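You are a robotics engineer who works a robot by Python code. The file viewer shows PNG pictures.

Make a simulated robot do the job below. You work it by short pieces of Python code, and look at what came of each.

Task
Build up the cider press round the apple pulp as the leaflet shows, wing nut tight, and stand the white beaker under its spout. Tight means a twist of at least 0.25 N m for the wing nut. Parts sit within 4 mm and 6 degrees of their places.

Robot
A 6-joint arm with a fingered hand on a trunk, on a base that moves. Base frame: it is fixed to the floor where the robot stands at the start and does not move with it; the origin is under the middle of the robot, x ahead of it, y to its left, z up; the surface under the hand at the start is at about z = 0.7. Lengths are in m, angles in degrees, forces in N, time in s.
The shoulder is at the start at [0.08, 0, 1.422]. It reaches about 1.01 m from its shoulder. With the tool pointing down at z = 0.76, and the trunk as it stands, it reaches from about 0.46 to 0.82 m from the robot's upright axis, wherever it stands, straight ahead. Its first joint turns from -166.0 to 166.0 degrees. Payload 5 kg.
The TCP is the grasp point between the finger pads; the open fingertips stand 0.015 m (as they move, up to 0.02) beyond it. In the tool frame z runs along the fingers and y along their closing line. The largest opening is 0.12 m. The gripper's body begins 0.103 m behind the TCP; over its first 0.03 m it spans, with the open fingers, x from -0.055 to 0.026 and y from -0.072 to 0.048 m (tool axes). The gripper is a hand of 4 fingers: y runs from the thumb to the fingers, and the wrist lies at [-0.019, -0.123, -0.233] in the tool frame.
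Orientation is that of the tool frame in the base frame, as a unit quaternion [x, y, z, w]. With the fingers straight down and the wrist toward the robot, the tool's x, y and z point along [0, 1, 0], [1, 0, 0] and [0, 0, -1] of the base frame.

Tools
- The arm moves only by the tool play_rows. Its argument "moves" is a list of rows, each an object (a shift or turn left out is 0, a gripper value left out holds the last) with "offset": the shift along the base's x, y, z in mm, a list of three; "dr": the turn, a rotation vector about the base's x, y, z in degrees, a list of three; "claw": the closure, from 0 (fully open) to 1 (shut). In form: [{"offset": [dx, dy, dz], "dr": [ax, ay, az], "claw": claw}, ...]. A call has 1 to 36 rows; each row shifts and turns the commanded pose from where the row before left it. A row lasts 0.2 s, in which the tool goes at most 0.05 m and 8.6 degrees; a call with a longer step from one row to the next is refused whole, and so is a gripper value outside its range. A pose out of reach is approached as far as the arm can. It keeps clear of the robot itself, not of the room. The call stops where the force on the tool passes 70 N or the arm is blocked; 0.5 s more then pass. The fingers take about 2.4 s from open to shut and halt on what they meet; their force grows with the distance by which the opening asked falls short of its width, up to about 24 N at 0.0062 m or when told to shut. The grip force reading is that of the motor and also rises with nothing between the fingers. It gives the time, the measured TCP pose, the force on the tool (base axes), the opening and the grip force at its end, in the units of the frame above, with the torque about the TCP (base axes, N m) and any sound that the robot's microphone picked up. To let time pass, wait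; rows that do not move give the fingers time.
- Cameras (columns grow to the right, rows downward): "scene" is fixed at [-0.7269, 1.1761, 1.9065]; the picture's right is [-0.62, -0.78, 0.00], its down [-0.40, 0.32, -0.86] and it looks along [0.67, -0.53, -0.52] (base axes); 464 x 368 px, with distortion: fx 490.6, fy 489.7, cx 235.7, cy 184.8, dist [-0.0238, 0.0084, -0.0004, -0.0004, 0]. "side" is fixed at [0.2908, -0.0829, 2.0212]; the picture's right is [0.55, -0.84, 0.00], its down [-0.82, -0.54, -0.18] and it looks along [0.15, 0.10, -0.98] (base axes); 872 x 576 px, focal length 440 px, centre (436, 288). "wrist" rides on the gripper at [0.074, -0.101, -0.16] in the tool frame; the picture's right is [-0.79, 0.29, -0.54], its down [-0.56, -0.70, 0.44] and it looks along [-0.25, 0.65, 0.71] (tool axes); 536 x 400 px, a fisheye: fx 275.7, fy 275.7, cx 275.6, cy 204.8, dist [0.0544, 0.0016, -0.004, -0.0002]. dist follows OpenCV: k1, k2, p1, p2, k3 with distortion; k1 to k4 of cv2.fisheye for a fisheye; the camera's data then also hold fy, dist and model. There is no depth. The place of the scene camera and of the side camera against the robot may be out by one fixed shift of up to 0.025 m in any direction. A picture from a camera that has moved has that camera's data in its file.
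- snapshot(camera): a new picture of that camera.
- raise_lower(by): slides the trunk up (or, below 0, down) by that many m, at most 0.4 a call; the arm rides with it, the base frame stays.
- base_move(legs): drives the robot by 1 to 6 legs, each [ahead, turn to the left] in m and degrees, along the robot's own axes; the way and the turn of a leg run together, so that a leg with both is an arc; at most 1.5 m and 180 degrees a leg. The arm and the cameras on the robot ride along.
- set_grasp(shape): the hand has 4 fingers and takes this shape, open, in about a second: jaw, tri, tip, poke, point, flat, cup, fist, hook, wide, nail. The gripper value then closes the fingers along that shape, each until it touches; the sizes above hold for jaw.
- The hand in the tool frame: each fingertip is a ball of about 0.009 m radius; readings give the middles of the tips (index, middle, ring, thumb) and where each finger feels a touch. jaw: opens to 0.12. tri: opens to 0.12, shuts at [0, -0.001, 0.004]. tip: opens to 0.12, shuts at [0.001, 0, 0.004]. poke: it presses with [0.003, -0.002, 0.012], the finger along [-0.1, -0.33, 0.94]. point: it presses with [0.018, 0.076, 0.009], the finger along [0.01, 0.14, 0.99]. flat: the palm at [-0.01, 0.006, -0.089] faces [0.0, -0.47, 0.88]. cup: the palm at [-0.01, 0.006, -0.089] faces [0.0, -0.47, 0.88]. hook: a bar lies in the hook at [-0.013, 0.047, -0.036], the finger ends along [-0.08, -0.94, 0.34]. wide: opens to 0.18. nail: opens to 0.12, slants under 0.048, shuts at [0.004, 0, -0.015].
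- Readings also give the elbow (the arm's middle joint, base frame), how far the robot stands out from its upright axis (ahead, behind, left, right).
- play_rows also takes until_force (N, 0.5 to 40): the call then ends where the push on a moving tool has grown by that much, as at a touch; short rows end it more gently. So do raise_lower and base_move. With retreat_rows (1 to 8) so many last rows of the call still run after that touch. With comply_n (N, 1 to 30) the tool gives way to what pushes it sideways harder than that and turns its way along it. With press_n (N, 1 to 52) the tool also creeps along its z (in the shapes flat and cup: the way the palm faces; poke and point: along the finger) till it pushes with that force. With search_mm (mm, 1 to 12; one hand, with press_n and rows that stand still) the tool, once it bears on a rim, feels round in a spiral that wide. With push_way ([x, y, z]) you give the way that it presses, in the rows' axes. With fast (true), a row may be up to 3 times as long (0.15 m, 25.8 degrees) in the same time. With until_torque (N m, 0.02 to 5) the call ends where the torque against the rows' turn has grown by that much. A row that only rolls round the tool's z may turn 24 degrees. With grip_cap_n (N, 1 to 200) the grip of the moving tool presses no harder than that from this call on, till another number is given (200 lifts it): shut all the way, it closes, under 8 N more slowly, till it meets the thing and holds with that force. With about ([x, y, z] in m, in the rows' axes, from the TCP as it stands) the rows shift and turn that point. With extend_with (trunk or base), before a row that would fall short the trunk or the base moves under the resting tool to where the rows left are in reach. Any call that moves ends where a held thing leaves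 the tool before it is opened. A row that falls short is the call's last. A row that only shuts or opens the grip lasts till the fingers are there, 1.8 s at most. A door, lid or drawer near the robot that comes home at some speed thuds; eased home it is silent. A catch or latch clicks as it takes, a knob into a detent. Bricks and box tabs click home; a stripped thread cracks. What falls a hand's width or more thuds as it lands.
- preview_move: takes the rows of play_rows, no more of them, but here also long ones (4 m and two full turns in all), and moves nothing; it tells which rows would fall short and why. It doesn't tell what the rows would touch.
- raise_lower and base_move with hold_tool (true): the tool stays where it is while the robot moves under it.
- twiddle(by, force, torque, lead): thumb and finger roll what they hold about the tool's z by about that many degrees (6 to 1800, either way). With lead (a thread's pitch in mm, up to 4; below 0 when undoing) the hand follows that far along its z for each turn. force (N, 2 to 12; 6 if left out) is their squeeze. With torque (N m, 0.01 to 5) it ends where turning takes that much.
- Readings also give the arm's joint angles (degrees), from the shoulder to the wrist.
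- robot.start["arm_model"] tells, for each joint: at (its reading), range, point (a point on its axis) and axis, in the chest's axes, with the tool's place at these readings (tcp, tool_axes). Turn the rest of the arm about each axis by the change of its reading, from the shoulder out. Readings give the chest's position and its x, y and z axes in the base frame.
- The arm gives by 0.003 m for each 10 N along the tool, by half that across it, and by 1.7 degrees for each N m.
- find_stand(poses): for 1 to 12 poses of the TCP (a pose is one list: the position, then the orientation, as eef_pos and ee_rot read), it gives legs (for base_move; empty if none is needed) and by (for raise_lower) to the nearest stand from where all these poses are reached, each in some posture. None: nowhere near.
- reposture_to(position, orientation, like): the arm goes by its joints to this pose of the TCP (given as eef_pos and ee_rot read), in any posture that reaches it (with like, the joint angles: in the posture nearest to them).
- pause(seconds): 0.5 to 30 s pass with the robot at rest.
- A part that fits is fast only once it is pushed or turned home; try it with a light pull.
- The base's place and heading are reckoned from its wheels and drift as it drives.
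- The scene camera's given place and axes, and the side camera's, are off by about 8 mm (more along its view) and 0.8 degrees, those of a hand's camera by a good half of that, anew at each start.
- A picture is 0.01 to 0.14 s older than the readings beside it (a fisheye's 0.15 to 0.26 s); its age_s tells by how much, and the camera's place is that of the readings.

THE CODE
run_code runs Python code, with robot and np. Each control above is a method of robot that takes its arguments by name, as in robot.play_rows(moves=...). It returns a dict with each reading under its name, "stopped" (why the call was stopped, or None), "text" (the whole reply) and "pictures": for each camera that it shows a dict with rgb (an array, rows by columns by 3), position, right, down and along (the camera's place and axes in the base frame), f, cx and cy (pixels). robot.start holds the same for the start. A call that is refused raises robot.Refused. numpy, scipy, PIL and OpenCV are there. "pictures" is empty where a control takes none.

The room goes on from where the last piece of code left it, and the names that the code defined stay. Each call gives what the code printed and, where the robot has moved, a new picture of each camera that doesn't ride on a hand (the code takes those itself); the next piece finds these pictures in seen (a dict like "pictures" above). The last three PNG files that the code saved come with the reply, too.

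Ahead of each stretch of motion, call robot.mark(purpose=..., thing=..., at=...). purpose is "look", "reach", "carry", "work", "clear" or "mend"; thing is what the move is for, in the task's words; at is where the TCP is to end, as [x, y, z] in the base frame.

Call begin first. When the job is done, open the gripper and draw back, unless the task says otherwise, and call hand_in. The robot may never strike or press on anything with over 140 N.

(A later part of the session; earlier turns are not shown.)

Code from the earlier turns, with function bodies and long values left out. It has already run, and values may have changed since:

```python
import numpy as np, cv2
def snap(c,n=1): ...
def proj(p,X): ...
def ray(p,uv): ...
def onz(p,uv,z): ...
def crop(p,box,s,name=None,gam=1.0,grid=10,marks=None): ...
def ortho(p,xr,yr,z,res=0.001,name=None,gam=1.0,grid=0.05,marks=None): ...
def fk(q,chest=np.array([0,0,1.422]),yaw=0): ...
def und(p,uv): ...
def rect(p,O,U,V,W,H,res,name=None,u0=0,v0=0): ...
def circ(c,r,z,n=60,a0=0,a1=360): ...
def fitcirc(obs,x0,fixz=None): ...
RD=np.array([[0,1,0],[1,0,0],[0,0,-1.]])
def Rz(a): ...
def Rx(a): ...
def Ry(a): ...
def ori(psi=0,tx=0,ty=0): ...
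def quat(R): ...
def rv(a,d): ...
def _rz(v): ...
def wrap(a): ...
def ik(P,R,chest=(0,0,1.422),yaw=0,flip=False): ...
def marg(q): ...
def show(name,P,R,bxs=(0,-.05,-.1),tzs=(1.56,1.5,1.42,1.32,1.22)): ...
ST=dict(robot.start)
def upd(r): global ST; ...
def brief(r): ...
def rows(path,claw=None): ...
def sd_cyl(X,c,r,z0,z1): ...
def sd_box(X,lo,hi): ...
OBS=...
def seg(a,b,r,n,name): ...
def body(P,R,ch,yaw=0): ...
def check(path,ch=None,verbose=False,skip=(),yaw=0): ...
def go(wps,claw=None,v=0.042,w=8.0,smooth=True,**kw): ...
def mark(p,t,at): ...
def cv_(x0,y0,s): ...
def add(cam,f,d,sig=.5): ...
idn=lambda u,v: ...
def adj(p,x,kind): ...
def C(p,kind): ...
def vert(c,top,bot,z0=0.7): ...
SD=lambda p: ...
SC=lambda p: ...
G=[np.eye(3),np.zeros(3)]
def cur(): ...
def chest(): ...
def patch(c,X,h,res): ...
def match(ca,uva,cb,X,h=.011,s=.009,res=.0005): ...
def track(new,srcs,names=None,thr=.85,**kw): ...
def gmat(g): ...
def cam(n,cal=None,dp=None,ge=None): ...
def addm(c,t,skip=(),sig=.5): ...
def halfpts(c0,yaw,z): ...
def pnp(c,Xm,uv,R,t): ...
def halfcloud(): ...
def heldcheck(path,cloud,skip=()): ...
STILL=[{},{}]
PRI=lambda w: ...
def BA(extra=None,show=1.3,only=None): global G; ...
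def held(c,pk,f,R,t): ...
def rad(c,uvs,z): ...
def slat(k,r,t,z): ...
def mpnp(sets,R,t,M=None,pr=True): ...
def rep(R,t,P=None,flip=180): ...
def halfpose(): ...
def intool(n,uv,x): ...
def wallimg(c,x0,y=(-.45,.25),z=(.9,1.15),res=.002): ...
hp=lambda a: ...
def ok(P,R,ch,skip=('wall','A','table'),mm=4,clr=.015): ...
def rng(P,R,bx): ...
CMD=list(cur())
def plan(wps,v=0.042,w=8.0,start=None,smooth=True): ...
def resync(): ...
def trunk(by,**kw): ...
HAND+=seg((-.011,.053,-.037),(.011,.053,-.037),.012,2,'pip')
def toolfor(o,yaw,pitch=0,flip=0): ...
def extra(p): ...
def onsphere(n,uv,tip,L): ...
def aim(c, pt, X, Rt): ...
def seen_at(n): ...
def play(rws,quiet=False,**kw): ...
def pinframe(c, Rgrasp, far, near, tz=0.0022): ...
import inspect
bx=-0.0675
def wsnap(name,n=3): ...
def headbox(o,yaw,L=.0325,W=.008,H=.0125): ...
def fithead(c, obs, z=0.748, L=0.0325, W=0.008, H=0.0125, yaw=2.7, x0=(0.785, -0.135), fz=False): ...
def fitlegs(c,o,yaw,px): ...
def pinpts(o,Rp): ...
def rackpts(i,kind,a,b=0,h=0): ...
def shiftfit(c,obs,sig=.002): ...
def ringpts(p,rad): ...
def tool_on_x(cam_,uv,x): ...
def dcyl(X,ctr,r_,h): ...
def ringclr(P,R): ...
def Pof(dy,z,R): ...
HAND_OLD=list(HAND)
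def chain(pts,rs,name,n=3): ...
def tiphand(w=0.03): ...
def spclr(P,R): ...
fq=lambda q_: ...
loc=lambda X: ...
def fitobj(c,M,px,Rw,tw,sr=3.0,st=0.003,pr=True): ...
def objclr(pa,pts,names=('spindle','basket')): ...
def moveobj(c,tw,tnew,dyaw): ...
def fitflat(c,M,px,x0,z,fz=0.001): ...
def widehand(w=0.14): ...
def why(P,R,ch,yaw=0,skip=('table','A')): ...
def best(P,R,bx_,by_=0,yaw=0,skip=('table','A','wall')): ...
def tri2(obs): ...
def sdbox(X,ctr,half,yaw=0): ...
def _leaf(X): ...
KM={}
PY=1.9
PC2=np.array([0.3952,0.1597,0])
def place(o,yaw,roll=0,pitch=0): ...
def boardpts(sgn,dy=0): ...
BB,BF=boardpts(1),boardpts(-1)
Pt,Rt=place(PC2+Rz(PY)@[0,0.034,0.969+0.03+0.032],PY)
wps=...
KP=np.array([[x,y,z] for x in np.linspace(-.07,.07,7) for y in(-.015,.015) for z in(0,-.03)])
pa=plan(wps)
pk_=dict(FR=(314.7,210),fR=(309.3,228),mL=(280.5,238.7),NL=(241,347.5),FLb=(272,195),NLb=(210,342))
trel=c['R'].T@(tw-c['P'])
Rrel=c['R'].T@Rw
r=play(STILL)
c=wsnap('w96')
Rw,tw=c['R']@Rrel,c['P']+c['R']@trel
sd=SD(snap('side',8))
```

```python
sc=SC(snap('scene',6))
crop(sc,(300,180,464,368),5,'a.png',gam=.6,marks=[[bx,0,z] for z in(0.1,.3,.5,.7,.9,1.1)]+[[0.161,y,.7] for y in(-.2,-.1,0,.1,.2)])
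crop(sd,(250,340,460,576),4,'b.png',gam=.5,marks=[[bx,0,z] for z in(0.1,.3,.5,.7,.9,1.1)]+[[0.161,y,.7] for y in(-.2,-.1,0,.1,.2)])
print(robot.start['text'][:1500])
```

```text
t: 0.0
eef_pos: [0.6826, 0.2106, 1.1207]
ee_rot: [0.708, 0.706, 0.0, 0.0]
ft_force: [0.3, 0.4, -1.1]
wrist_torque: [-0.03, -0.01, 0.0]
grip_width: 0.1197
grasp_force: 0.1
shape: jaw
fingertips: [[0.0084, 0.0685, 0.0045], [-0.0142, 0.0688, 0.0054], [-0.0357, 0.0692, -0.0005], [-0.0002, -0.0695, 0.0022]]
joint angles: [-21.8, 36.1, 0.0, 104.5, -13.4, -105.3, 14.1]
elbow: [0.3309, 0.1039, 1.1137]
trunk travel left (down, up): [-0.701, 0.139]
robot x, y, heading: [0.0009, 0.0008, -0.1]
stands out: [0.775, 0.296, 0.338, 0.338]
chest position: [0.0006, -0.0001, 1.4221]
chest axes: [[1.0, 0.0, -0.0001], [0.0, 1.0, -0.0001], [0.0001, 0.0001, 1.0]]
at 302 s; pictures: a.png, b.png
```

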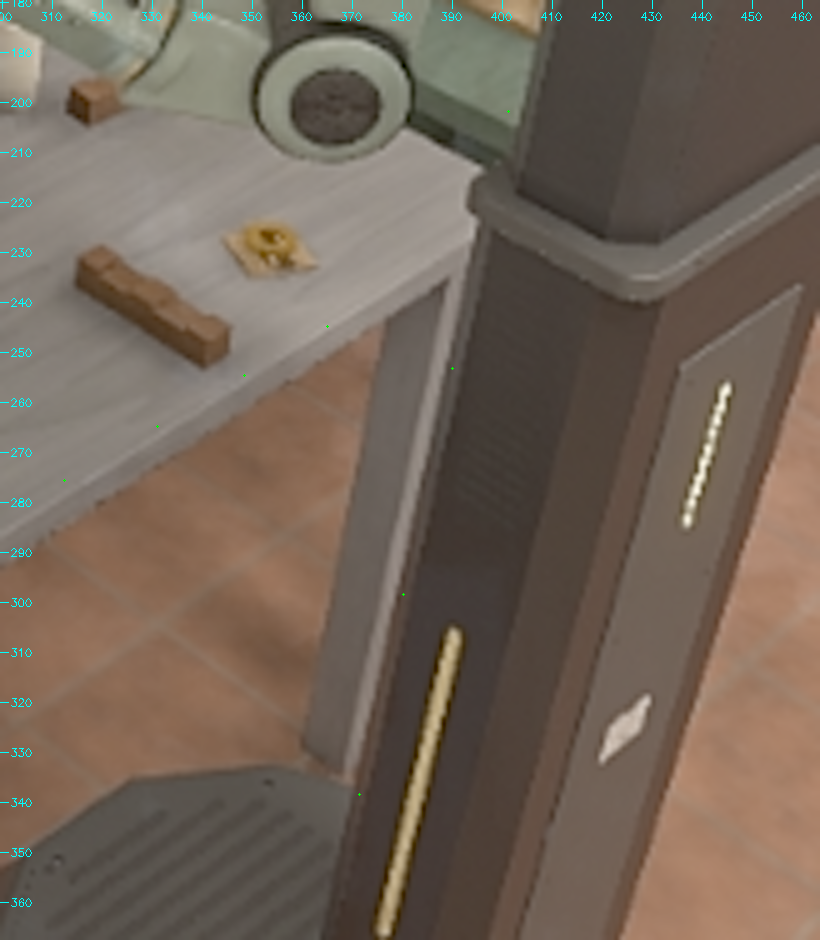

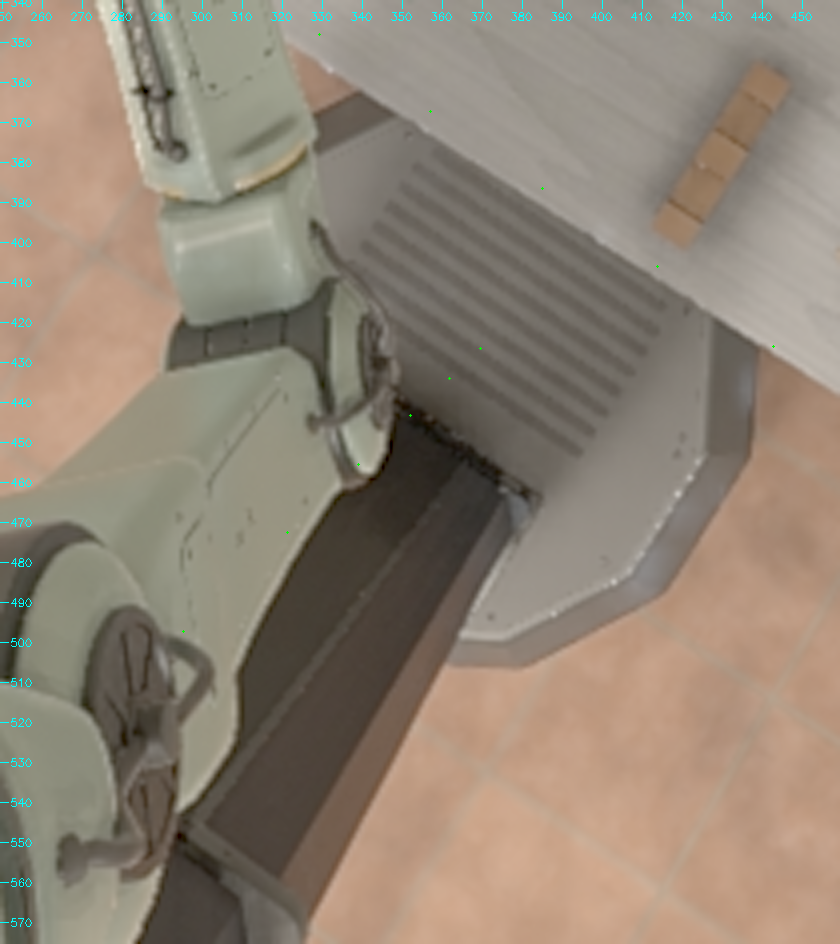

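```python
print('table edge',onz(sd,(400,398.5),0.7),onz(sd,(335,357),0.7))
for y in(0.08,0.11,0.14):
    d=ray(sc,(394,219))[0]; X=sc['position']+d*(y-sc['position'][1])/d[1]; print('collar front-left',X)
for z in(0.15,0.2): print('column foot',onz(sd,(383,464),z),onz(sd,(352,441),z))
print(onz(sd,(297,546),0.98))
```

```text
table edge [[ 0.1569 -0.0547  0.7   ]] [[0.1495 0.171  0.7   ]]
collar front-left [-0.1017  0.08    1.0887]
collar front-left [-0.119   0.11    1.1109]
collar front-left [-0.1363  0.14    1.1331]
column foot [[-0.1464 -0.1294  0.15  ]] [[-0.1429  0.0251  0.15  ]]
column foot [[-0.1347 -0.1282  0.2   ]] [[-0.1313  0.0221  0.2   ]]
[[-0.1911 -0.0502  0.98  ]]
at 302 s; pictures: none, as the robot has not moved
```

```python
OBS['stack']=lambda X: np.minimum(sdbox(X,(0.3972,0.1295,0.984),(.07,.015,.015),1.5),sdbox(X,(0.3943,0.1905,0.984),(.07,.015,.015),1.5))
def ori2(ps,tx,ty): return Rz(ps)@RD@Ry(ty)@Rx(tx)
for off,ty in((0.042,0),(0.036,5),(0.034,8),(0.03,12)):
    HAND[:]=widehand(0.042)
    s1=spclr(PC2+Rz(PY)@[-.03,-off,1.017],ori2(PY,-5,ty)); s2=spclr(PC2+Rz(PY)@[.03,-off,1.017],ori2(PY,0,ty))
    HAND[:]=widehand(0.055)
    print(off,ty,s1,s2,[(bx_,best((0.6608+off,0.2687-0.005,0.724),ori2(86.8,-5,ty),bx_,skip=('table','A','wall','ledge'))) for bx_ in(0.08,0.12,0.15)],why((0.6608+off,0.2687-0.005,0.724),ori2(86.8,-5,ty),(0.12,0,1.4)))
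```

```text
0.042 0 (np.float64(11.6), 'index') (np.float64(12.4), 'thumb') [(0.08, (14, 'stack', np.float64(1.42), 30)), (0.12, (26, 'stack', np.float64(1.46), 32)), (0.15, (26, 'leaflet', np.float64(1.5), 23))] (43, 56, {'pulp': (18, 'fore'), 'basket': (-15, 'fore'), 'ledge': (2, 'index'), 'stack': (2, 'fore')})
0.036 5 (np.float64(9.8), 'index') (np.float64(14.2), 'thumb') [(0.08, (15, 'basket', np.float64(1.4), 31)), (0.12, (24, 'stack', np.float64(1.44), 34)), (0.15, (26, 'leaflet', np.float64(1.48), 28))] (41, 51, {'basket': (-3, 'fore'), 'ledge': (3, 'index'), 'stack': (9, 'fore')})
0.034 8 (np.float64(7.7), 'index') (np.float64(15.4), 'thumb') [(0.08, (27, 'leaflet', np.float64(1.4), 22)), (0.12, (27, 'leaflet', np.float64(1.44), 27)), (0.15, (27, 'leaflet', np.float64(1.46), 33))] (40, 47, {'basket': (6, 'fore'), 'ledge': (3, 'index'), 'stack': (12, 'fore')})
0.03 12 (np.float64(3.7), 'index') (np.float64(11.4), 'thumb') [(0.08, (27, 'leaflet', np.float64(1.38), 24)), (0.12, (27, 'leaflet', np.float64(1.42), 30)), (0.15, (27, 'leaflet', np.float64(1.46), 24))] (39, 41, {'basket': (19, 'fore'), 'ledge': (3, 'index'), 'stack': (19, 'fore')})
at 302 s; pictures: none, as the robot has not moved
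```

```python
Rk=ori2(86.8,-7,6); Pg=np.array([0.6608+0.036,0.2687-0.007,0.722])
dB=0.1875; dzT=-0.05
HAND[:]=widehand(0.155)
Pm_=np.array([0.515,0.085,1.04]); Rm_=ori2(62,-4,5)
wps=[(CMD[0]+[0,0.008,0.038],CMD[1],0.018),(np.array([0.46,0.245,1.06]),ori(6,0,-18)),(np.array([0.535,0.20,1.06]),ori(25,0,-8)),(Pm_,Rm_)]
pa=plan(wps); check(pa)
HAND[:]=widehand(0.058)
for f_ in(0,.25,.5,.75,1): print(why(Pm_+[dB*f_,0,0],Rm_,chest()+[dB*f_,0,0]))
ch=chest()+[dB,0,dzT]; st=(Pm_+[dB,0,dzT],Rm_)
wp2=[(np.array([0.70,0.17,0.86]),Rk),(Pg+[0,-0.045,0.05],Rk,0.025)]
pb=plan(wp2,start=st); check(pb,ch,verbose=True)
check(plan([(Pg+[0,-0.008,0.028],Rk,0.012),(Pg,Rk,.01)],start=pb[-1]),ch,verbose=True)
```

```text
rows 14 joint margin (np.float64(11.4), 14, array([   7.,   18.,    0.,  102.,   41., -104.,  -51.])) elbow (np.float64(0.109), np.float64(0.029), 0) {'spindle': (0.014, 'palm', 0), 'pulp': (0.041, 'index', 0), 'basket': (0.006, 'index', 0), 'stack': (0.006, 'thumb', 0)}
(11, 102, {})
(11, 102, {})
(11, 102, {})
(11, 102, {})
(11, 102, {})
0 [0.7025 0.085  0.99  ] [   7.   18.    0.  102.   41. -104.  -51.] m11
1 [0.7023 0.0905 0.9816] [   7.   18.    0.  101.   41. -103.  -53.] m12
2 [0.7019 0.1071 0.9562] [   5.   18.    0.   96.   42. -101.  -58.] m14
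3 [0.7012 0.1292 0.9225] [  3.  19.   0.  89.  43. -99. -65.] m16
4 [0.7005 0.1508 0.8892] [  1.  20.   0.  80.  44. -96. -72.] m19
5 [0.6999 0.1694 0.8595] [ -1.  22.   0.  73.  44. -94. -78.] m21
6 [0.6991 0.1829 0.8356] [ -3.  23.   0.  67.  44. -90. -81.] m25
7 [0.6983 0.1942 0.8144] [ -4.  23.   0.  63.  44. -87. -83.] m28
8 [0.6976 0.2054 0.7932] [ -5.  24.   0.  58.  45. -83. -85.] m32
9 [0.697  0.2139 0.7773] [ -6.  25.   0.  53.  45. -80. -87.] m35
10 [0.6968 0.2167 0.772 ] [ -6.  26.   0.  52.  45. -79. -88.] m36
rows 10 joint margin (np.float64(11.4), 0, array([   7.,   18.,    0.,  102.,   41., -104.,  -51.])) elbow (np.float64(0.242), np.float64(-0.019), 1) {'wall': (0.047, 'wrist', 6), 'basket': (0.036, 'fore', 10), 'ledge': (0.037, 'index', 10), 'stack': (0.042, 'fore', 10)}
0 [0.6968 0.2167 0.772 ] [ -6.  26.   0.  52.  45. -79. -88.] m36
1 [0.6968 0.2191 0.7706] [ -7.  26.   0.  51.  45. -78. -88.] m37
2 [0.6968 0.2263 0.7663] [ -7.  26.   0.  50.  46. -77. -88.] m38
3 [0.6968 0.2359 0.7606] [ -9.  27.   0.  47.  46. -75. -89.] m40
4 [0.6968 0.2452 0.7548] [ -9.  28.   0.  45.  46. -73. -89.] m42
5 [0.6968 0.2525 0.7481] [-10.  29.   0.  42.  47. -71. -90.] m40
6 [0.6968 0.2566 0.7399] [-11.  30.   0.  38.  48. -69. -92.] m36
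7 [0.6968 0.2591 0.7309] [-11.  32.   0.  33.  49. -67. -94.] m31
8 [0.6968 0.2611 0.7242] [-11.  34.   0.  29.  50. -65. -96.] m27
9 [0.6968 0.2617 0.722 ] [-11.  34.   0.  27.  50. -64. -97.] m25
rows 9 joint margin (np.float64(24.7), 9, array([-11.,  34.,   0.,  27.,  50., -64., -97.])) elbow (np.float64(0.289), np.float64(0.024), 0) {'wall': (0.047, 'wrist', 5), 'leaflet': (0.025, 'index', 8), 'table': (0.006, 'thumb', 9), 'basket': (0.031, 'fore', 4), 'ledge': (0.005, 'index', 6), 'stack': (0.03, 'fore', 5)}
at 302 s; pictures: none, as the robot has not moved
```

```python
rw=rows(pa)
r=play([{'offset':[0,0,-1.2]}],quiet=True)
mark('clear','block',wps[0][0])
r=play([{'offset':[0,0,1.2],'claw':0.12}]+rw[:3])
assert not r['stopped']
mark('reach','block',Pg)
rw[5]['claw']=0.676
r=play(rw[3:])
assert not r['stopped']
sd=SD(snap('side',8)); sd12=sd
ortho(sd,(0.28,0.51),(0.04,0.28),0.999,0.0003,'a.png',gam=.7,grid=0.02)
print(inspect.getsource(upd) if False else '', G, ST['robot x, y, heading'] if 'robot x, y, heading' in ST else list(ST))
```

```text
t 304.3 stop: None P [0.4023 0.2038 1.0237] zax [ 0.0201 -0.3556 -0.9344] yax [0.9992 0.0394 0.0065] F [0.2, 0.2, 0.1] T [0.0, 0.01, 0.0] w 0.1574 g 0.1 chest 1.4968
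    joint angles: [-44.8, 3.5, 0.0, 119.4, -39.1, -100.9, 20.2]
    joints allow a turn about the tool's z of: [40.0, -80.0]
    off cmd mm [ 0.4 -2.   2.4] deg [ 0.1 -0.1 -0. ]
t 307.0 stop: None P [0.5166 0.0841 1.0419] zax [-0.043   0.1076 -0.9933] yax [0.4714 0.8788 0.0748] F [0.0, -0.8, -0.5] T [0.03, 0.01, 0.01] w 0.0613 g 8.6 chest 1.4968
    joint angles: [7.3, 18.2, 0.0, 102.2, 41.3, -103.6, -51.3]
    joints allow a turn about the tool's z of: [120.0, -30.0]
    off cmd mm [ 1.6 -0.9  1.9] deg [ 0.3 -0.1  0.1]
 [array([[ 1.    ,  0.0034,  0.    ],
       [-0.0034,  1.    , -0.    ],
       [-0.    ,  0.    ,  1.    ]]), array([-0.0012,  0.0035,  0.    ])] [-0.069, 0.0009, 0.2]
at 307 s; pictures: scene, side, a.png
```

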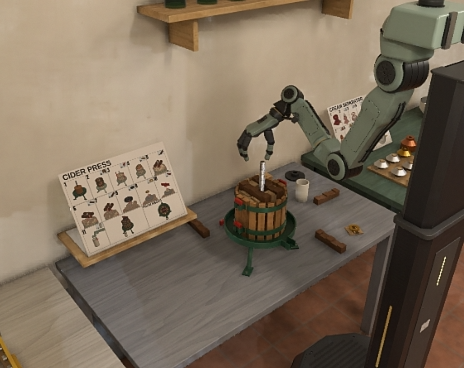

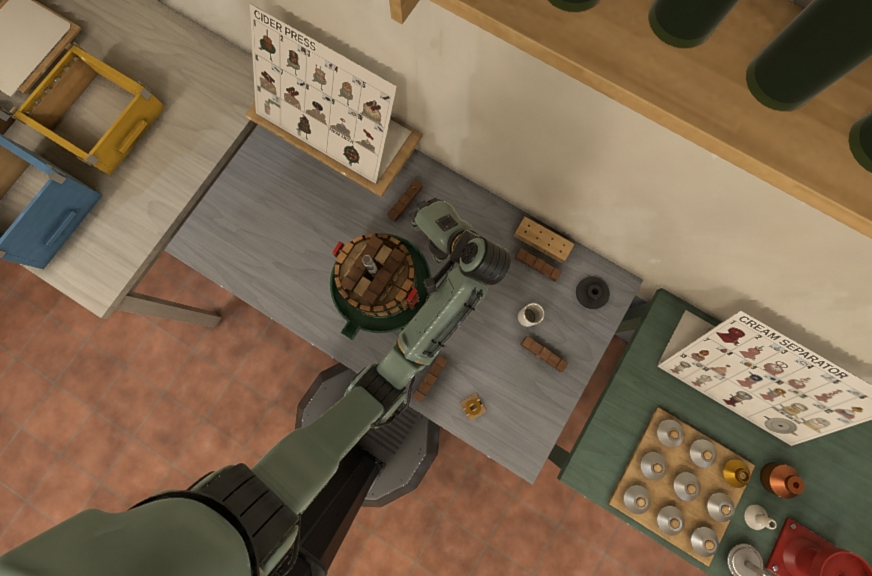

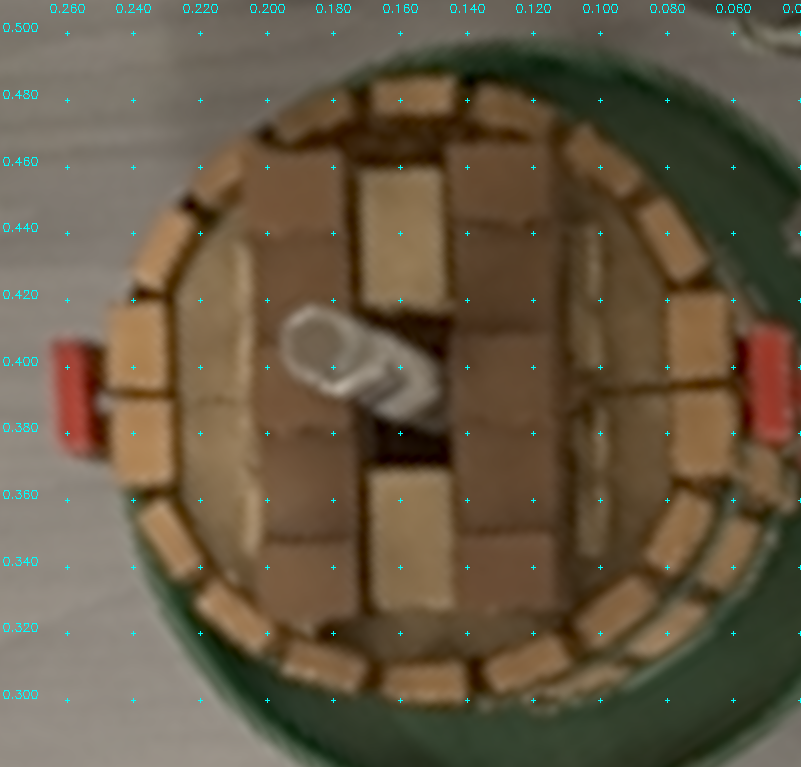

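```python
def basemove(legs,**kw):
    P0_,R0_=cur(); r=upd(robot.base_move(legs=legs,**kw)); brief(r)
    P1_,R1_=cur(); D=R1_@R0_.T
    CMD[0]=P1_+D@(CMD[0]-P0_); CMD[1]=D@CMD[1]; print('    base',r['robot x, y, heading'],'chest',chest()); return r
r=basemove([[dB,0]])
assert not r['stopped']
r=trunk(dzT)
HAND[:]=widehand(0.058)
pb=plan(wp2); check(pb)
r=play(rows(pb)+STILL); print(r['fingertips'])
c=wsnap('w97'); print(c['P'],c['Pr'])
ok_,yk=np.array([0.6608,0.2707,0.73]),-3.2
LED=[np.array([0.605,0.3078,z])+Rz(1.7)@[x,0,0] for x in(0,.05,.1,.15,.2) for z in(.803,.82)]
crop(c,(0,0,536,400),2,'a.png',gam=.8,grid=50,marks=[ok_+Rz(yk)@v for v in KM.values()]+LED)
crop(c,(130,110,350,310),4,'b.png',gam=.7,marks=[ok_+Rz(yk)@v for v in KM.values()]+LED);
```

```text
t 308.8 stop: None P [0.7026 0.08   1.0431] zax [-0.0446  0.1082 -0.9931] yax [0.477  0.8758 0.074 ] F [-0.3, 0.2, -0.4] T [-0.02, -0.02, -0.02] w 0.0582 g 0.0 chest 1.4985
    joint angles: [7.3, 18.2, 0.0, 102.2, 41.2, -103.6, -51.3]
    base [0.1251, 0.0009, -0.3] chest [0.1179 0.0025 1.4985]
t 310.0 stop: None P [0.7039 0.0806 0.9928] zax [-0.0445  0.1082 -0.9931] yax [0.4787 0.8749 0.0739] F [0.2, -0.1, 0.7] T [-0.01, 0.01, -0.01] w 0.0582 g 0.1 chest 1.4487
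    joint angles: [7.4, 18.2, 0.0, 102.3, 41.2, -103.6, -51.2]
    off cmd mm [ 2.9 -0.3  1.6]
rows 10 joint margin (np.float64(11.3), 0, array([   8.,   18.,    0.,  103.,   41., -104.,  -51.])) elbow (np.float64(0.24), np.float64(-0.02), 1) {'wall': (0.047, 'wrist', 6), 'basket': (0.038, 'fore', 10), 'ledge': (0.037, 'index', 10), 'stack': (0.043, 'fore', 10)}
t 312.4 stop: None P [0.699  0.2153 0.7723] zax [-0.0975  0.1308 -0.9866] yax [0.0677 0.9899 0.1246] F [-0.1, 0.7, 0.2] T [0.01, 0.02, -0.01] w 0.0586 g 0.0 chest 1.4487
    mean force: [0.41, 0.04, 0.17]
    joint angles: [-6.7, 26.0, 0.0, 50.8, 45.7, -78.3, -88.4]
    joints allow a turn about the tool's z of: [190.0, -20.0]
    off cmd mm [ 2.2 -1.4  0.3] deg [0.2 0.  0. ]
[[0.0083, 0.038, 0.0039], [-0.0138, 0.0381, 0.0052], [-0.0364, 0.039, 0.0003], [-0.0004, -0.0383, 0.0031]]
[0.699  0.2158 0.7724] [0.699  0.2153 0.7723]
at 312 s; pictures: scene, side, a.png, b.png
```

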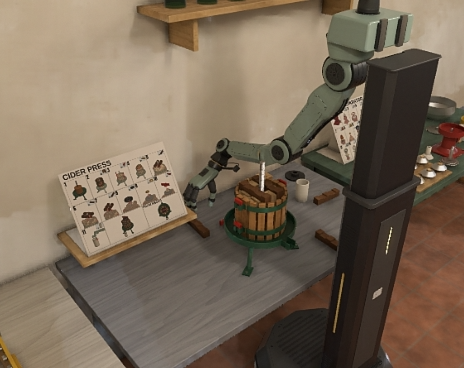

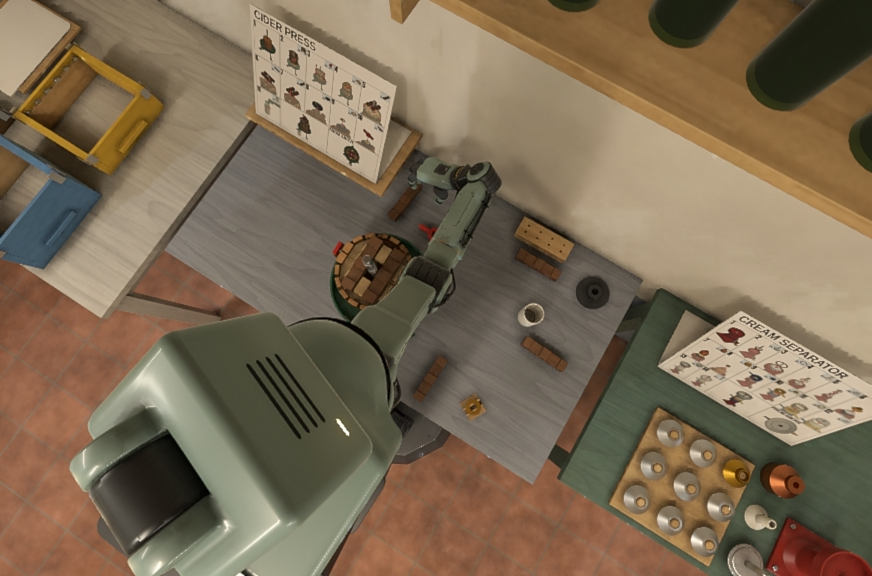

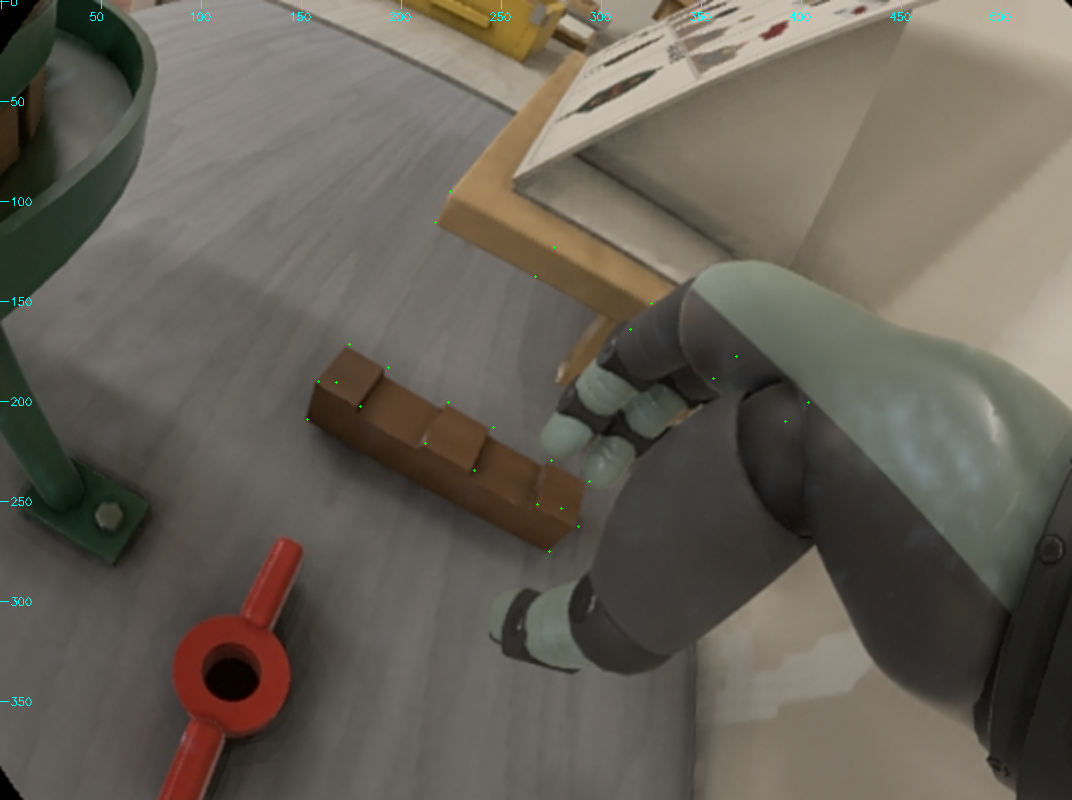

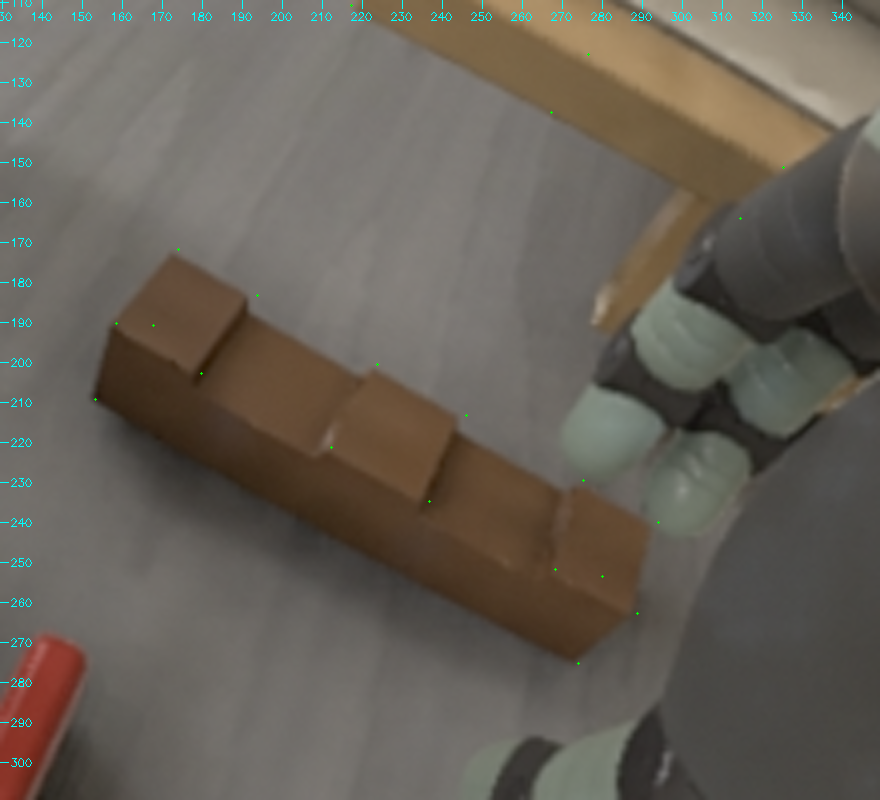

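```python
pk_=dict(NL=(173,172.5),NR=(157.7,190),NRb=(153,209),oL=(191.7,184),oR=(177,202),nL=(223,201.7),mL=(243.7,213.3),mR=(234.5,233.7),fL=(274,230.7),FL=(292.3,240),FR=(287.7,262),FRb=(273.5,275))
ok_,yk=fitflat(c,KM,pk_,[0.6608,0.2707,-3.2],0.730)
Rk=ori2(yk+90,-7,6); GS=np.array([0,0,0.0042])
Xg=ok_+Rz(yk)@[0.036,-0.007,-0.012]
Pc,Rc=aim(c,GS,Xg,Rk); print(Pc)
pa=plan([(Pc+[0,-0.008,0.028],Rc,0.012),(Pc,Rc,.008)]); check([(P+(c['P']-c['cmd'][0]),R) for P,R in pa])
r=play(rows(pa),until_force=3)
r=play(STILL,quiet=True)
c=wsnap('w98'); print(c['P'],c['Pr'],r.get('touch'),r['ft_force'])
crop(c,(140,110,400,340),4,'b.png',gam=.7,marks=[ok_+Rz(yk)@v for v in KM.values()]+LED);
```

```text
fit [ 0.6594  0.2708 -3.3164 -0.001 ] [-0.3 -0.6 -0.6  0.3 -0.9  0.2  0.8 -0.6  1.4  0.7 -0.6 -1.2  0.9 -0.1  0.6  1.  -0.2 -1.1  0.3  0.1 -0.6  0.7 -0.9  0.2]
[0.6932 0.2621 0.7207]
rows 10 joint margin (np.float64(25.3), 10, array([-11.,  34.,   0.,  27.,  50., -64., -97.])) elbow (np.float64(0.292), np.float64(0.024), 0) {'wall': (0.046, 'wrist', 0), 'leaflet': (0.024, 'index', 6), 'table': (0.005, 'thumb', 10), 'basket': (0.03, 'fore', 5), 'ledge': (0.006, 'index', 7), 'stack': (0.03, 'fore', 6)}
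t 314.5 stop: stopped in row 5: the force on the tool changed by as much as was asked; the commanded pose now lies on the row's line, as far along as the tool got P [0.6972 0.2408 0.7566] zax [-0.0973  0.1348 -0.9861] yax [0.0679 0.9894 0.1285] F [0.0, -1.4, 0.8] T [0.06, 0.05, -0.07] w 0.0581 g 0.0 chest 1.4487
    touch: [-, [-0.0141, 0.0749, -0.0393], -, -]
    joint angles: [-9.4, 27.6, 0.0, 45.3, 46.9, -73.6, -89.5]
    joints allow a turn about the tool's z of: [170.0, -10.0]
    stopped in row 5: the force on the tool changed by as much as was asked; the commanded pose now lies on the row's line, as far along as the tool got
    off cmd mm [0. 0. 0.] deg [0. 0. 0.]
[0.6966 0.2418 0.7577] [0.6973 0.2405 0.7564] [None, [-0.0129, 0.0762, -0.0393], None, None] [1.4, -0.4, 0.4]
at 315 s; pictures: scene, side, b.png
```

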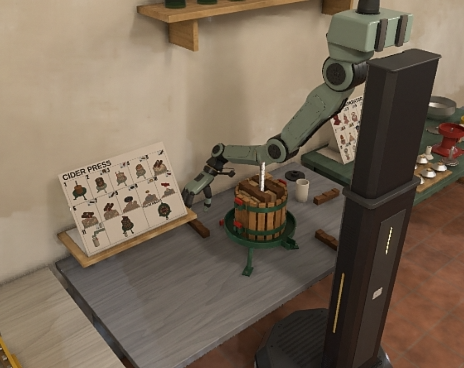

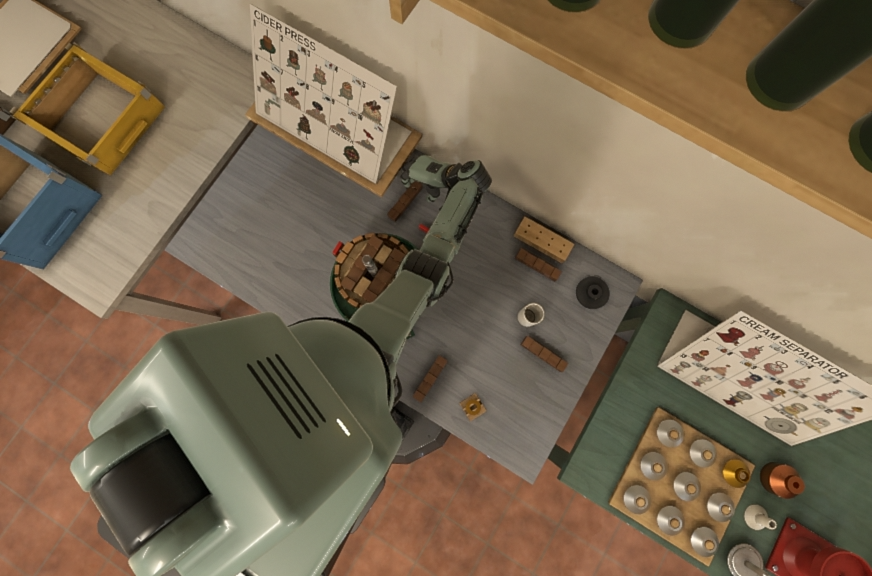

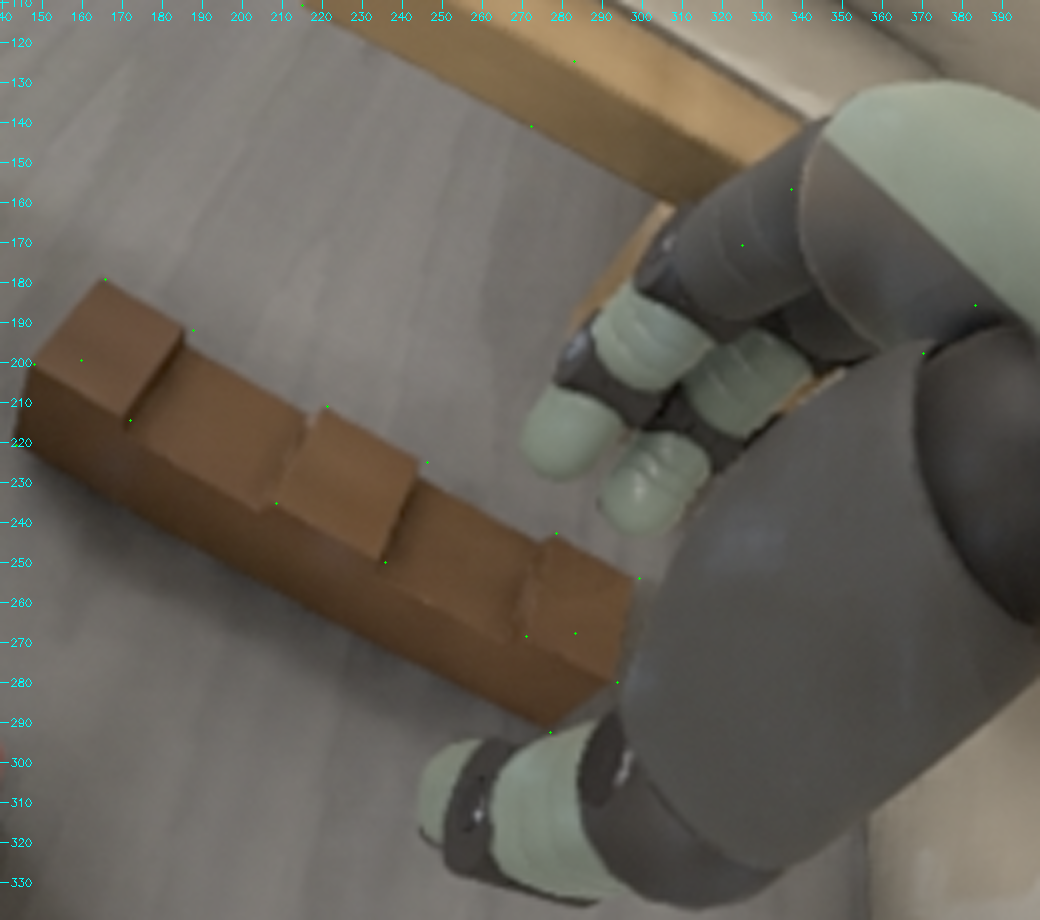

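```python
def widehand(w=0.14):
    h=w/2; zt=np.interp(w,[0,.12,.137,.157,.18],[.005,.004,0,-.009,-.018])
    F=[]
    for nm_,x,dz,ex in(('index',.008,0,0),('middle',-.014,0.001,.008),('ring',-.036,-.004,.002)):
        pip=(x+.001,np.interp(w,[0,.058,.12,.18],[.045,.057,.069,.085])+ex,np.interp(w,[0,.058,.12,.18],[-.034,-.039,-.047,-.058]))
        F+=chain([(x,.009+h,zt+dz),(x,max(.009+h+.004,(.009+h+pip[1])/2+.002),zt+dz-.018),pip,(x+.002,.035,-.088)],[.009,.0095,.011,.012],nm_)
    F+=chain([(0,-.009-h,zt-.002),(.001,-.013-h,zt-.021),(.004,-.04-h*.45,-.056),(.008,-.04,-.11)],[.009,.011,.014,.021],'thumb')
    return [x for x in HAND_OLD if x[2]!='pip']+F
HAND[:]=widehand(0.058); print('now',why(c['P'],c['R'],chest()))
pk_=dict(NL=(165.5,179),NR=(147.5,200),oL=(185.5,192.5),oR=(169.5,213.7),nL=(220.3,211.7),mL=(244.3,224.7),mR=(234,249.3),fL=(277,243.5),FR=(293,279),FRb=(276.5,292))
ok_,yk=fitflat(c,KM,pk_,[0.6608,0.2707,-3.2],0.730)
Rk=ori2(yk+90,-5,6)
def G_(dy,z): return aim(c,np.zeros(3),np.r_[(ok_+Rz(yk)@[0.036,dy,0])[:2],z+ok_[2]-0.73],Rk)
HAND[:]=widehand(0.12)
pa=[tuple(CMD),G_(-0.041,0.756),G_(-0.052,0.753),G_(-0.056,0.751),G_(-0.056,0.751),G_(-0.056,0.751),G_(-0.051,0.747),G_(-0.046,0.741),G_(-0.0425,0.734),G_(-0.0415,0.727),G_(-0.0415,0.7215)]
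for P,R in pa[3:]: print(np.round(P+(c['P']-c['cmd'][0]),4),why(P+(c['P']-c['cmd'][0]),R,chest(),skip=()))
```

```text
now (41, 45, {'leaflet': (24, 'middle'), 'ledge': (0, 'middle')})
fit [ 0.6582  0.2706 -3.2795 -0.0012] [-1.  -0.1 -0.9  0.3  1.1 -0.8  1.   0.6 -0.3 -0.9  0.6  0.   0.4  0.5  0.3 -1.  -0.6  0.8 -0.6  0.2]
[0.6909 0.2127 0.7498] (39, 48, {'ledge': (16, 'middle')})
[0.6909 0.2127 0.7498] (39, 48, {'ledge': (16, 'middle')})
[0.6909 0.2127 0.7498] (39, 48, {'ledge': (16, 'middle')})
[0.6912 0.2177 0.7458] (41, 46, {'ledge': (12, 'middle')})
[0.6915 0.2227 0.7398] (41, 43, {'table': (23, 'thumb'), 'ledge': (9, 'middle')})
[0.6917 0.2262 0.7328] (38, 40, {'table': (16, 'thumb'), 'ledge': (12, 'middle')})
[0.6917 0.2271 0.7258] (35, 37, {'table': (9, 'thumb'), 'ledge': (17, 'middle')})
[0.6917 0.2271 0.7203] (32, 34, {'table': (3, 'thumb'), 'ledge': (22, 'middle')})
at 315 s; pictures: none, as the robot has not moved
```

```python
import inspect, time
mark('mend','block',pa[-1][0])
rw=rows(pa)
cl=[0.676,0.62,0.50,0.40,0.33,0.33,0.33,0.33,0.33,0.33]
for d,k in zip(rw,cl): d['claw']=k
r=play(rw,until_force=3)
print(r['text'][:1500])
c=wsnap('w99')
```

```text
t 319.9 stop: None P [0.6927 0.2256 0.7197] zax [-0.0971  0.0871 -0.9915] yax [0.0655 0.9946 0.0809] F [0.1, -0.2, 0.0] T [0.04, 0.02, -0.01] w 0.1212 g 0.1 chest 1.4487
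    joint angles: [-9.0, 30.5, 0.0, 34.4, 45.8, -68.1, -94.9]
    joints allow a turn about the tool's z of: [160.0, 0.0]
    off cmd mm [ 0.4 -0.5  0.4] deg [-0.4 -0.   0. ]
t: 319.9
eef_pos: [0.6932, 0.2245, 0.7197]
ee_rot: [0.029, 0.997, 0.042, -0.05]
ft_force: [0.1, -0.2, 0.0]
wrist_torque: [0.04, 0.02, -0.01]
grip_width: 0.1212
grasp_force: 0.1
shape: wide
fingertips: [[0.0086, 0.0696, 0.004], [-0.0135, 0.0686, 0.0049], [-0.0359, 0.0695, -0.0007], [0.0003, -0.0701, 0.002]]
joint angles: [-9.0, 30.5, 0.0, 34.4, 45.8, -68.1, -94.9]
elbow: [0.4387, 0.0371, 1.1161]
joints allow a turn about the tool's z of: [160.0, 0.0]
trunk travel left (down, up): [-0.728, 0.112]
robot x, y, heading: [0.125, 0.0009, -0.3]
stands out: [0.654, 0.296, 0.338, 0.338]
chest position: [0.1214, -0.0001, 1.4487]
chest axes: [[1.0, -0.0011, 0.0], [0.0011, 1.0, -0.0001], [0.0, 0.0001, 1.0]]
at 320 s; pictures: scene, side
```

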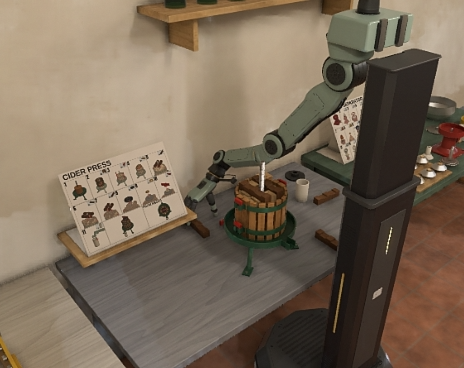

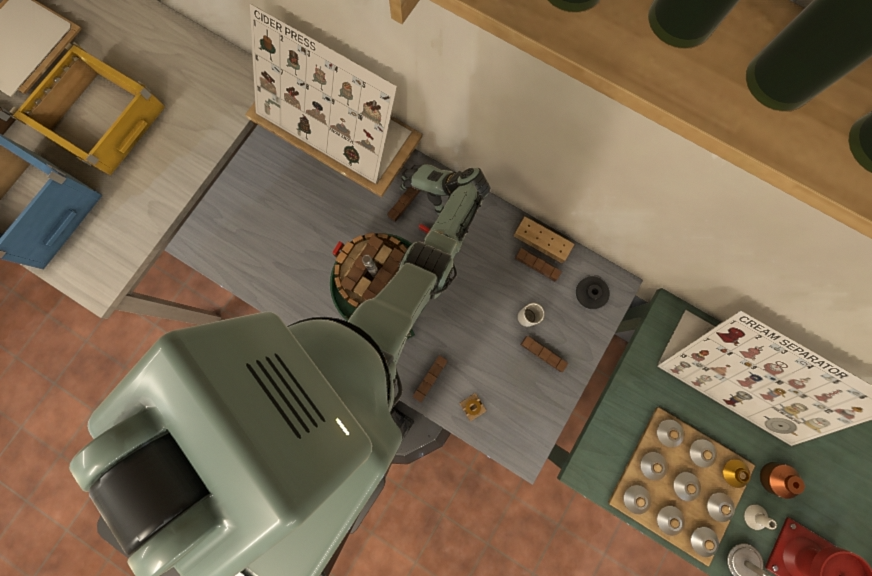

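```python
from PIL import Image
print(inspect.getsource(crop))
print(c['P'],c['Pr'],ok_,yk)
Mk={k:np.array(v) for k,v in KM.items()}
mk=[proj(c,(Rz(yk)@v+ok_)[None])[0] for k,v in Mk.items()]
crop(c,(0,0,536,400),2,'a.png',marks=mk)
print(KM)
```

```text
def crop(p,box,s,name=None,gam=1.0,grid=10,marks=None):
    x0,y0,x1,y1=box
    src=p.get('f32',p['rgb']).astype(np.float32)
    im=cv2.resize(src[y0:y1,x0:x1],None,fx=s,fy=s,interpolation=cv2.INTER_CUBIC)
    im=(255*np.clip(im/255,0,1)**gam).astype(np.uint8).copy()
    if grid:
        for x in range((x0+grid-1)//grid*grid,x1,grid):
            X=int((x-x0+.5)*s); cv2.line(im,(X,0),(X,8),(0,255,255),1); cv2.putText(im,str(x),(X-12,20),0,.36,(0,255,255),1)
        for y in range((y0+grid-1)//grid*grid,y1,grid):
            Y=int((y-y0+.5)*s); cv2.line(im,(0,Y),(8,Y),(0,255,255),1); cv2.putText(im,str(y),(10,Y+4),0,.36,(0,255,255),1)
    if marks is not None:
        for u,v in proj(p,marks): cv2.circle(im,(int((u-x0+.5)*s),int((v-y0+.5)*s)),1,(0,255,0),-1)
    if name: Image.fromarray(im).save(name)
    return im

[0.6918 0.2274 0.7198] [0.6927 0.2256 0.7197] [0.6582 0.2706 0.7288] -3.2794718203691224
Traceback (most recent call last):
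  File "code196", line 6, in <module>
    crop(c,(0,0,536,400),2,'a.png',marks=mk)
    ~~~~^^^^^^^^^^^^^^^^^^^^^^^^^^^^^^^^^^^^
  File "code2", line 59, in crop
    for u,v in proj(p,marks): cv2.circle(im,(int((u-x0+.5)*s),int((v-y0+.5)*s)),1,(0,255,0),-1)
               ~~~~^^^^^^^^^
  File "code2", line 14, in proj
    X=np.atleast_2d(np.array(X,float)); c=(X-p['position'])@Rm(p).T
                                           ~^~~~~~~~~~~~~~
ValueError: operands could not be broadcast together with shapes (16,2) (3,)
at 320 s; pictures: none, as the robot has not moved
```

```python
mk=np.array([Rz(yk)@v+ok_ for k,v in Mk.items()])
crop(c,(0,0,536,400),2,'a.png',marks=mk,grid=20,gam=.8)
print(KM)
```

```text
{'FL': array([0.07 , 0.015, 0.   ]), 'FR': array([ 0.07 , -0.015,  0.   ]), 'fL': array([0.047, 0.015, 0.   ]), 'fR': array([ 0.047, -0.015,  0.   ]), 'mL': array([0.0128, 0.015 , 0.    ]), 'mR': array([ 0.0128, -0.015 ,  0.    ]), 'nL': array([-0.0128,  0.015 ,  0.    ]), 'nR': array([-0.0128, -0.015 ,  0.    ]), 'oL': array([-0.047,  0.015,  0.   ]), 'oR': array([-0.047, -0.015,  0.   ]), 'NL': array([-0.07 ,  0.015,  0.   ]), 'NR': array([-0.07 , -0.015,  0.   ]), 'FLb': array([ 0.07 ,  0.015, -0.03 ]), 'FRb': array([ 0.07 , -0.015, -0.03 ]), 'NLb': array([-0.07 ,  0.015, -0.03 ]), 'NRb': array([-0.07 , -0.015, -0.03 ])}
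at 320 s; pictures: a.png
```

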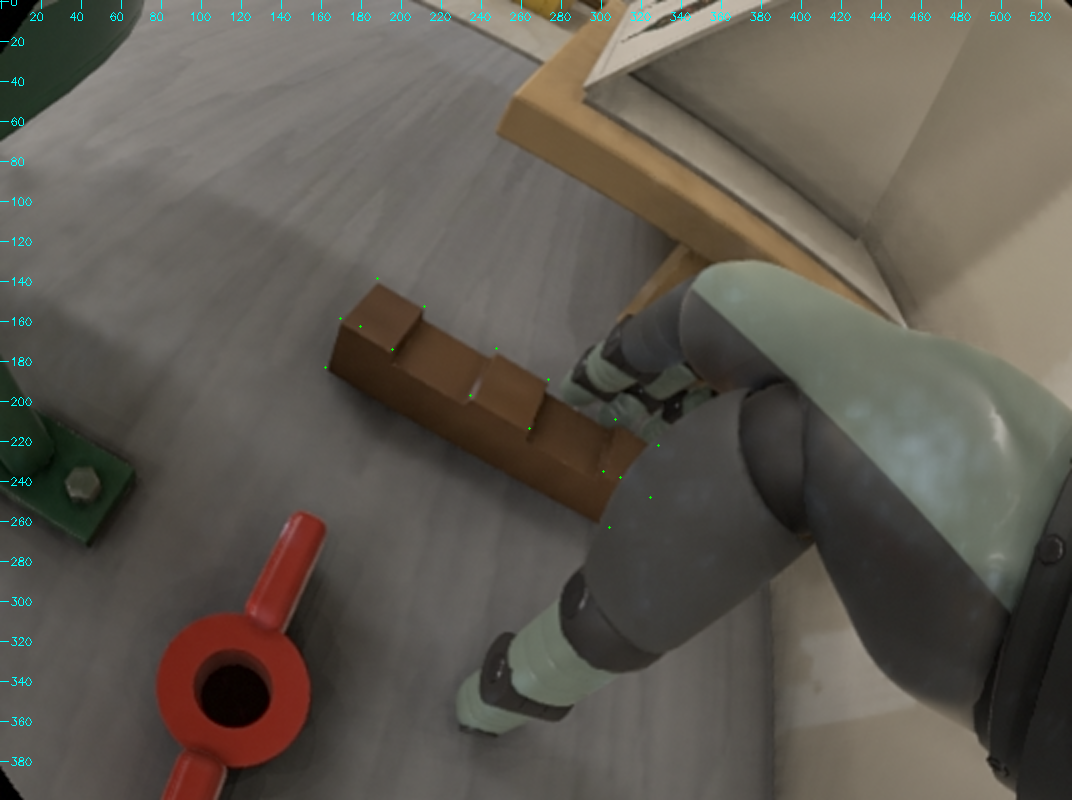

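```python
P0,R0_=CMD[0].copy(),CMD[1].copy()
ey=Rz(yk)@[0,1,0]
ws=np.linspace(0.121,0.030,10)
path=[(P0,R0_)]
for k,w_ in enumerate(ws[1:]):
    s=(k+1)/9
    path.append((P0+ey*0.0285*s**1.3,R0_))
rw=rows(path)
for d,w_ in zip(rw,ws[1:]): d['claw']=float(1-w_/0.179)
rw+= [{'claw':0.875},{'claw':0.875}]
mark('reach','block',path[-1][0])
r=play(rw,grip_cap_n=16)
print(r.get('touch'),r['fingertips'])
c=wsnap('w100')
crop(c,(0,0,536,400),2,'a.png',marks=mk,grid=20,gam=.8)
```

```text
t 323.0 stop: None P [0.6947 0.2541 0.7226] zax [-0.0971  0.087  -0.9915] yax [0.0635 0.9947 0.081 ] F [-0.3, -0.2, -0.4] T [-0.01, 0.0, -0.02] w 0.029 g 16.2 chest 1.4487
    mean force: [-0.05, -0.04, -0.27]
    touch: [[0.0081, 0.0162, 0.0039], [-0.0143, 0.0141, 0.0031], [-0.0334, 0.0138, 0.0001], [0.0003, -0.015, 0.0026]]
    joint angles: [-12.0, 32.8, 0.0, 30.4, 46.8, -65.0, -94.2]
    joints allow a turn about the tool's z of: [160.0, 0.0]
    off cmd mm [ 0.8 -0.5  3.3] deg [-0.4 -0.   0.1]
[[0.0081, 0.0162, 0.0039], [-0.0143, 0.0141, 0.0031], [-0.0334, 0.0138, 0.0001], [0.0003, -0.015, 0.0026]] [[0.0067, 0.0224, 0.0037], [-0.0149, 0.0223, 0.0031], [-0.036, 0.0206, -0.0002], [0.0007, -0.0222, 0.0029]]
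at 323 s; pictures: scene, side, a.png
```

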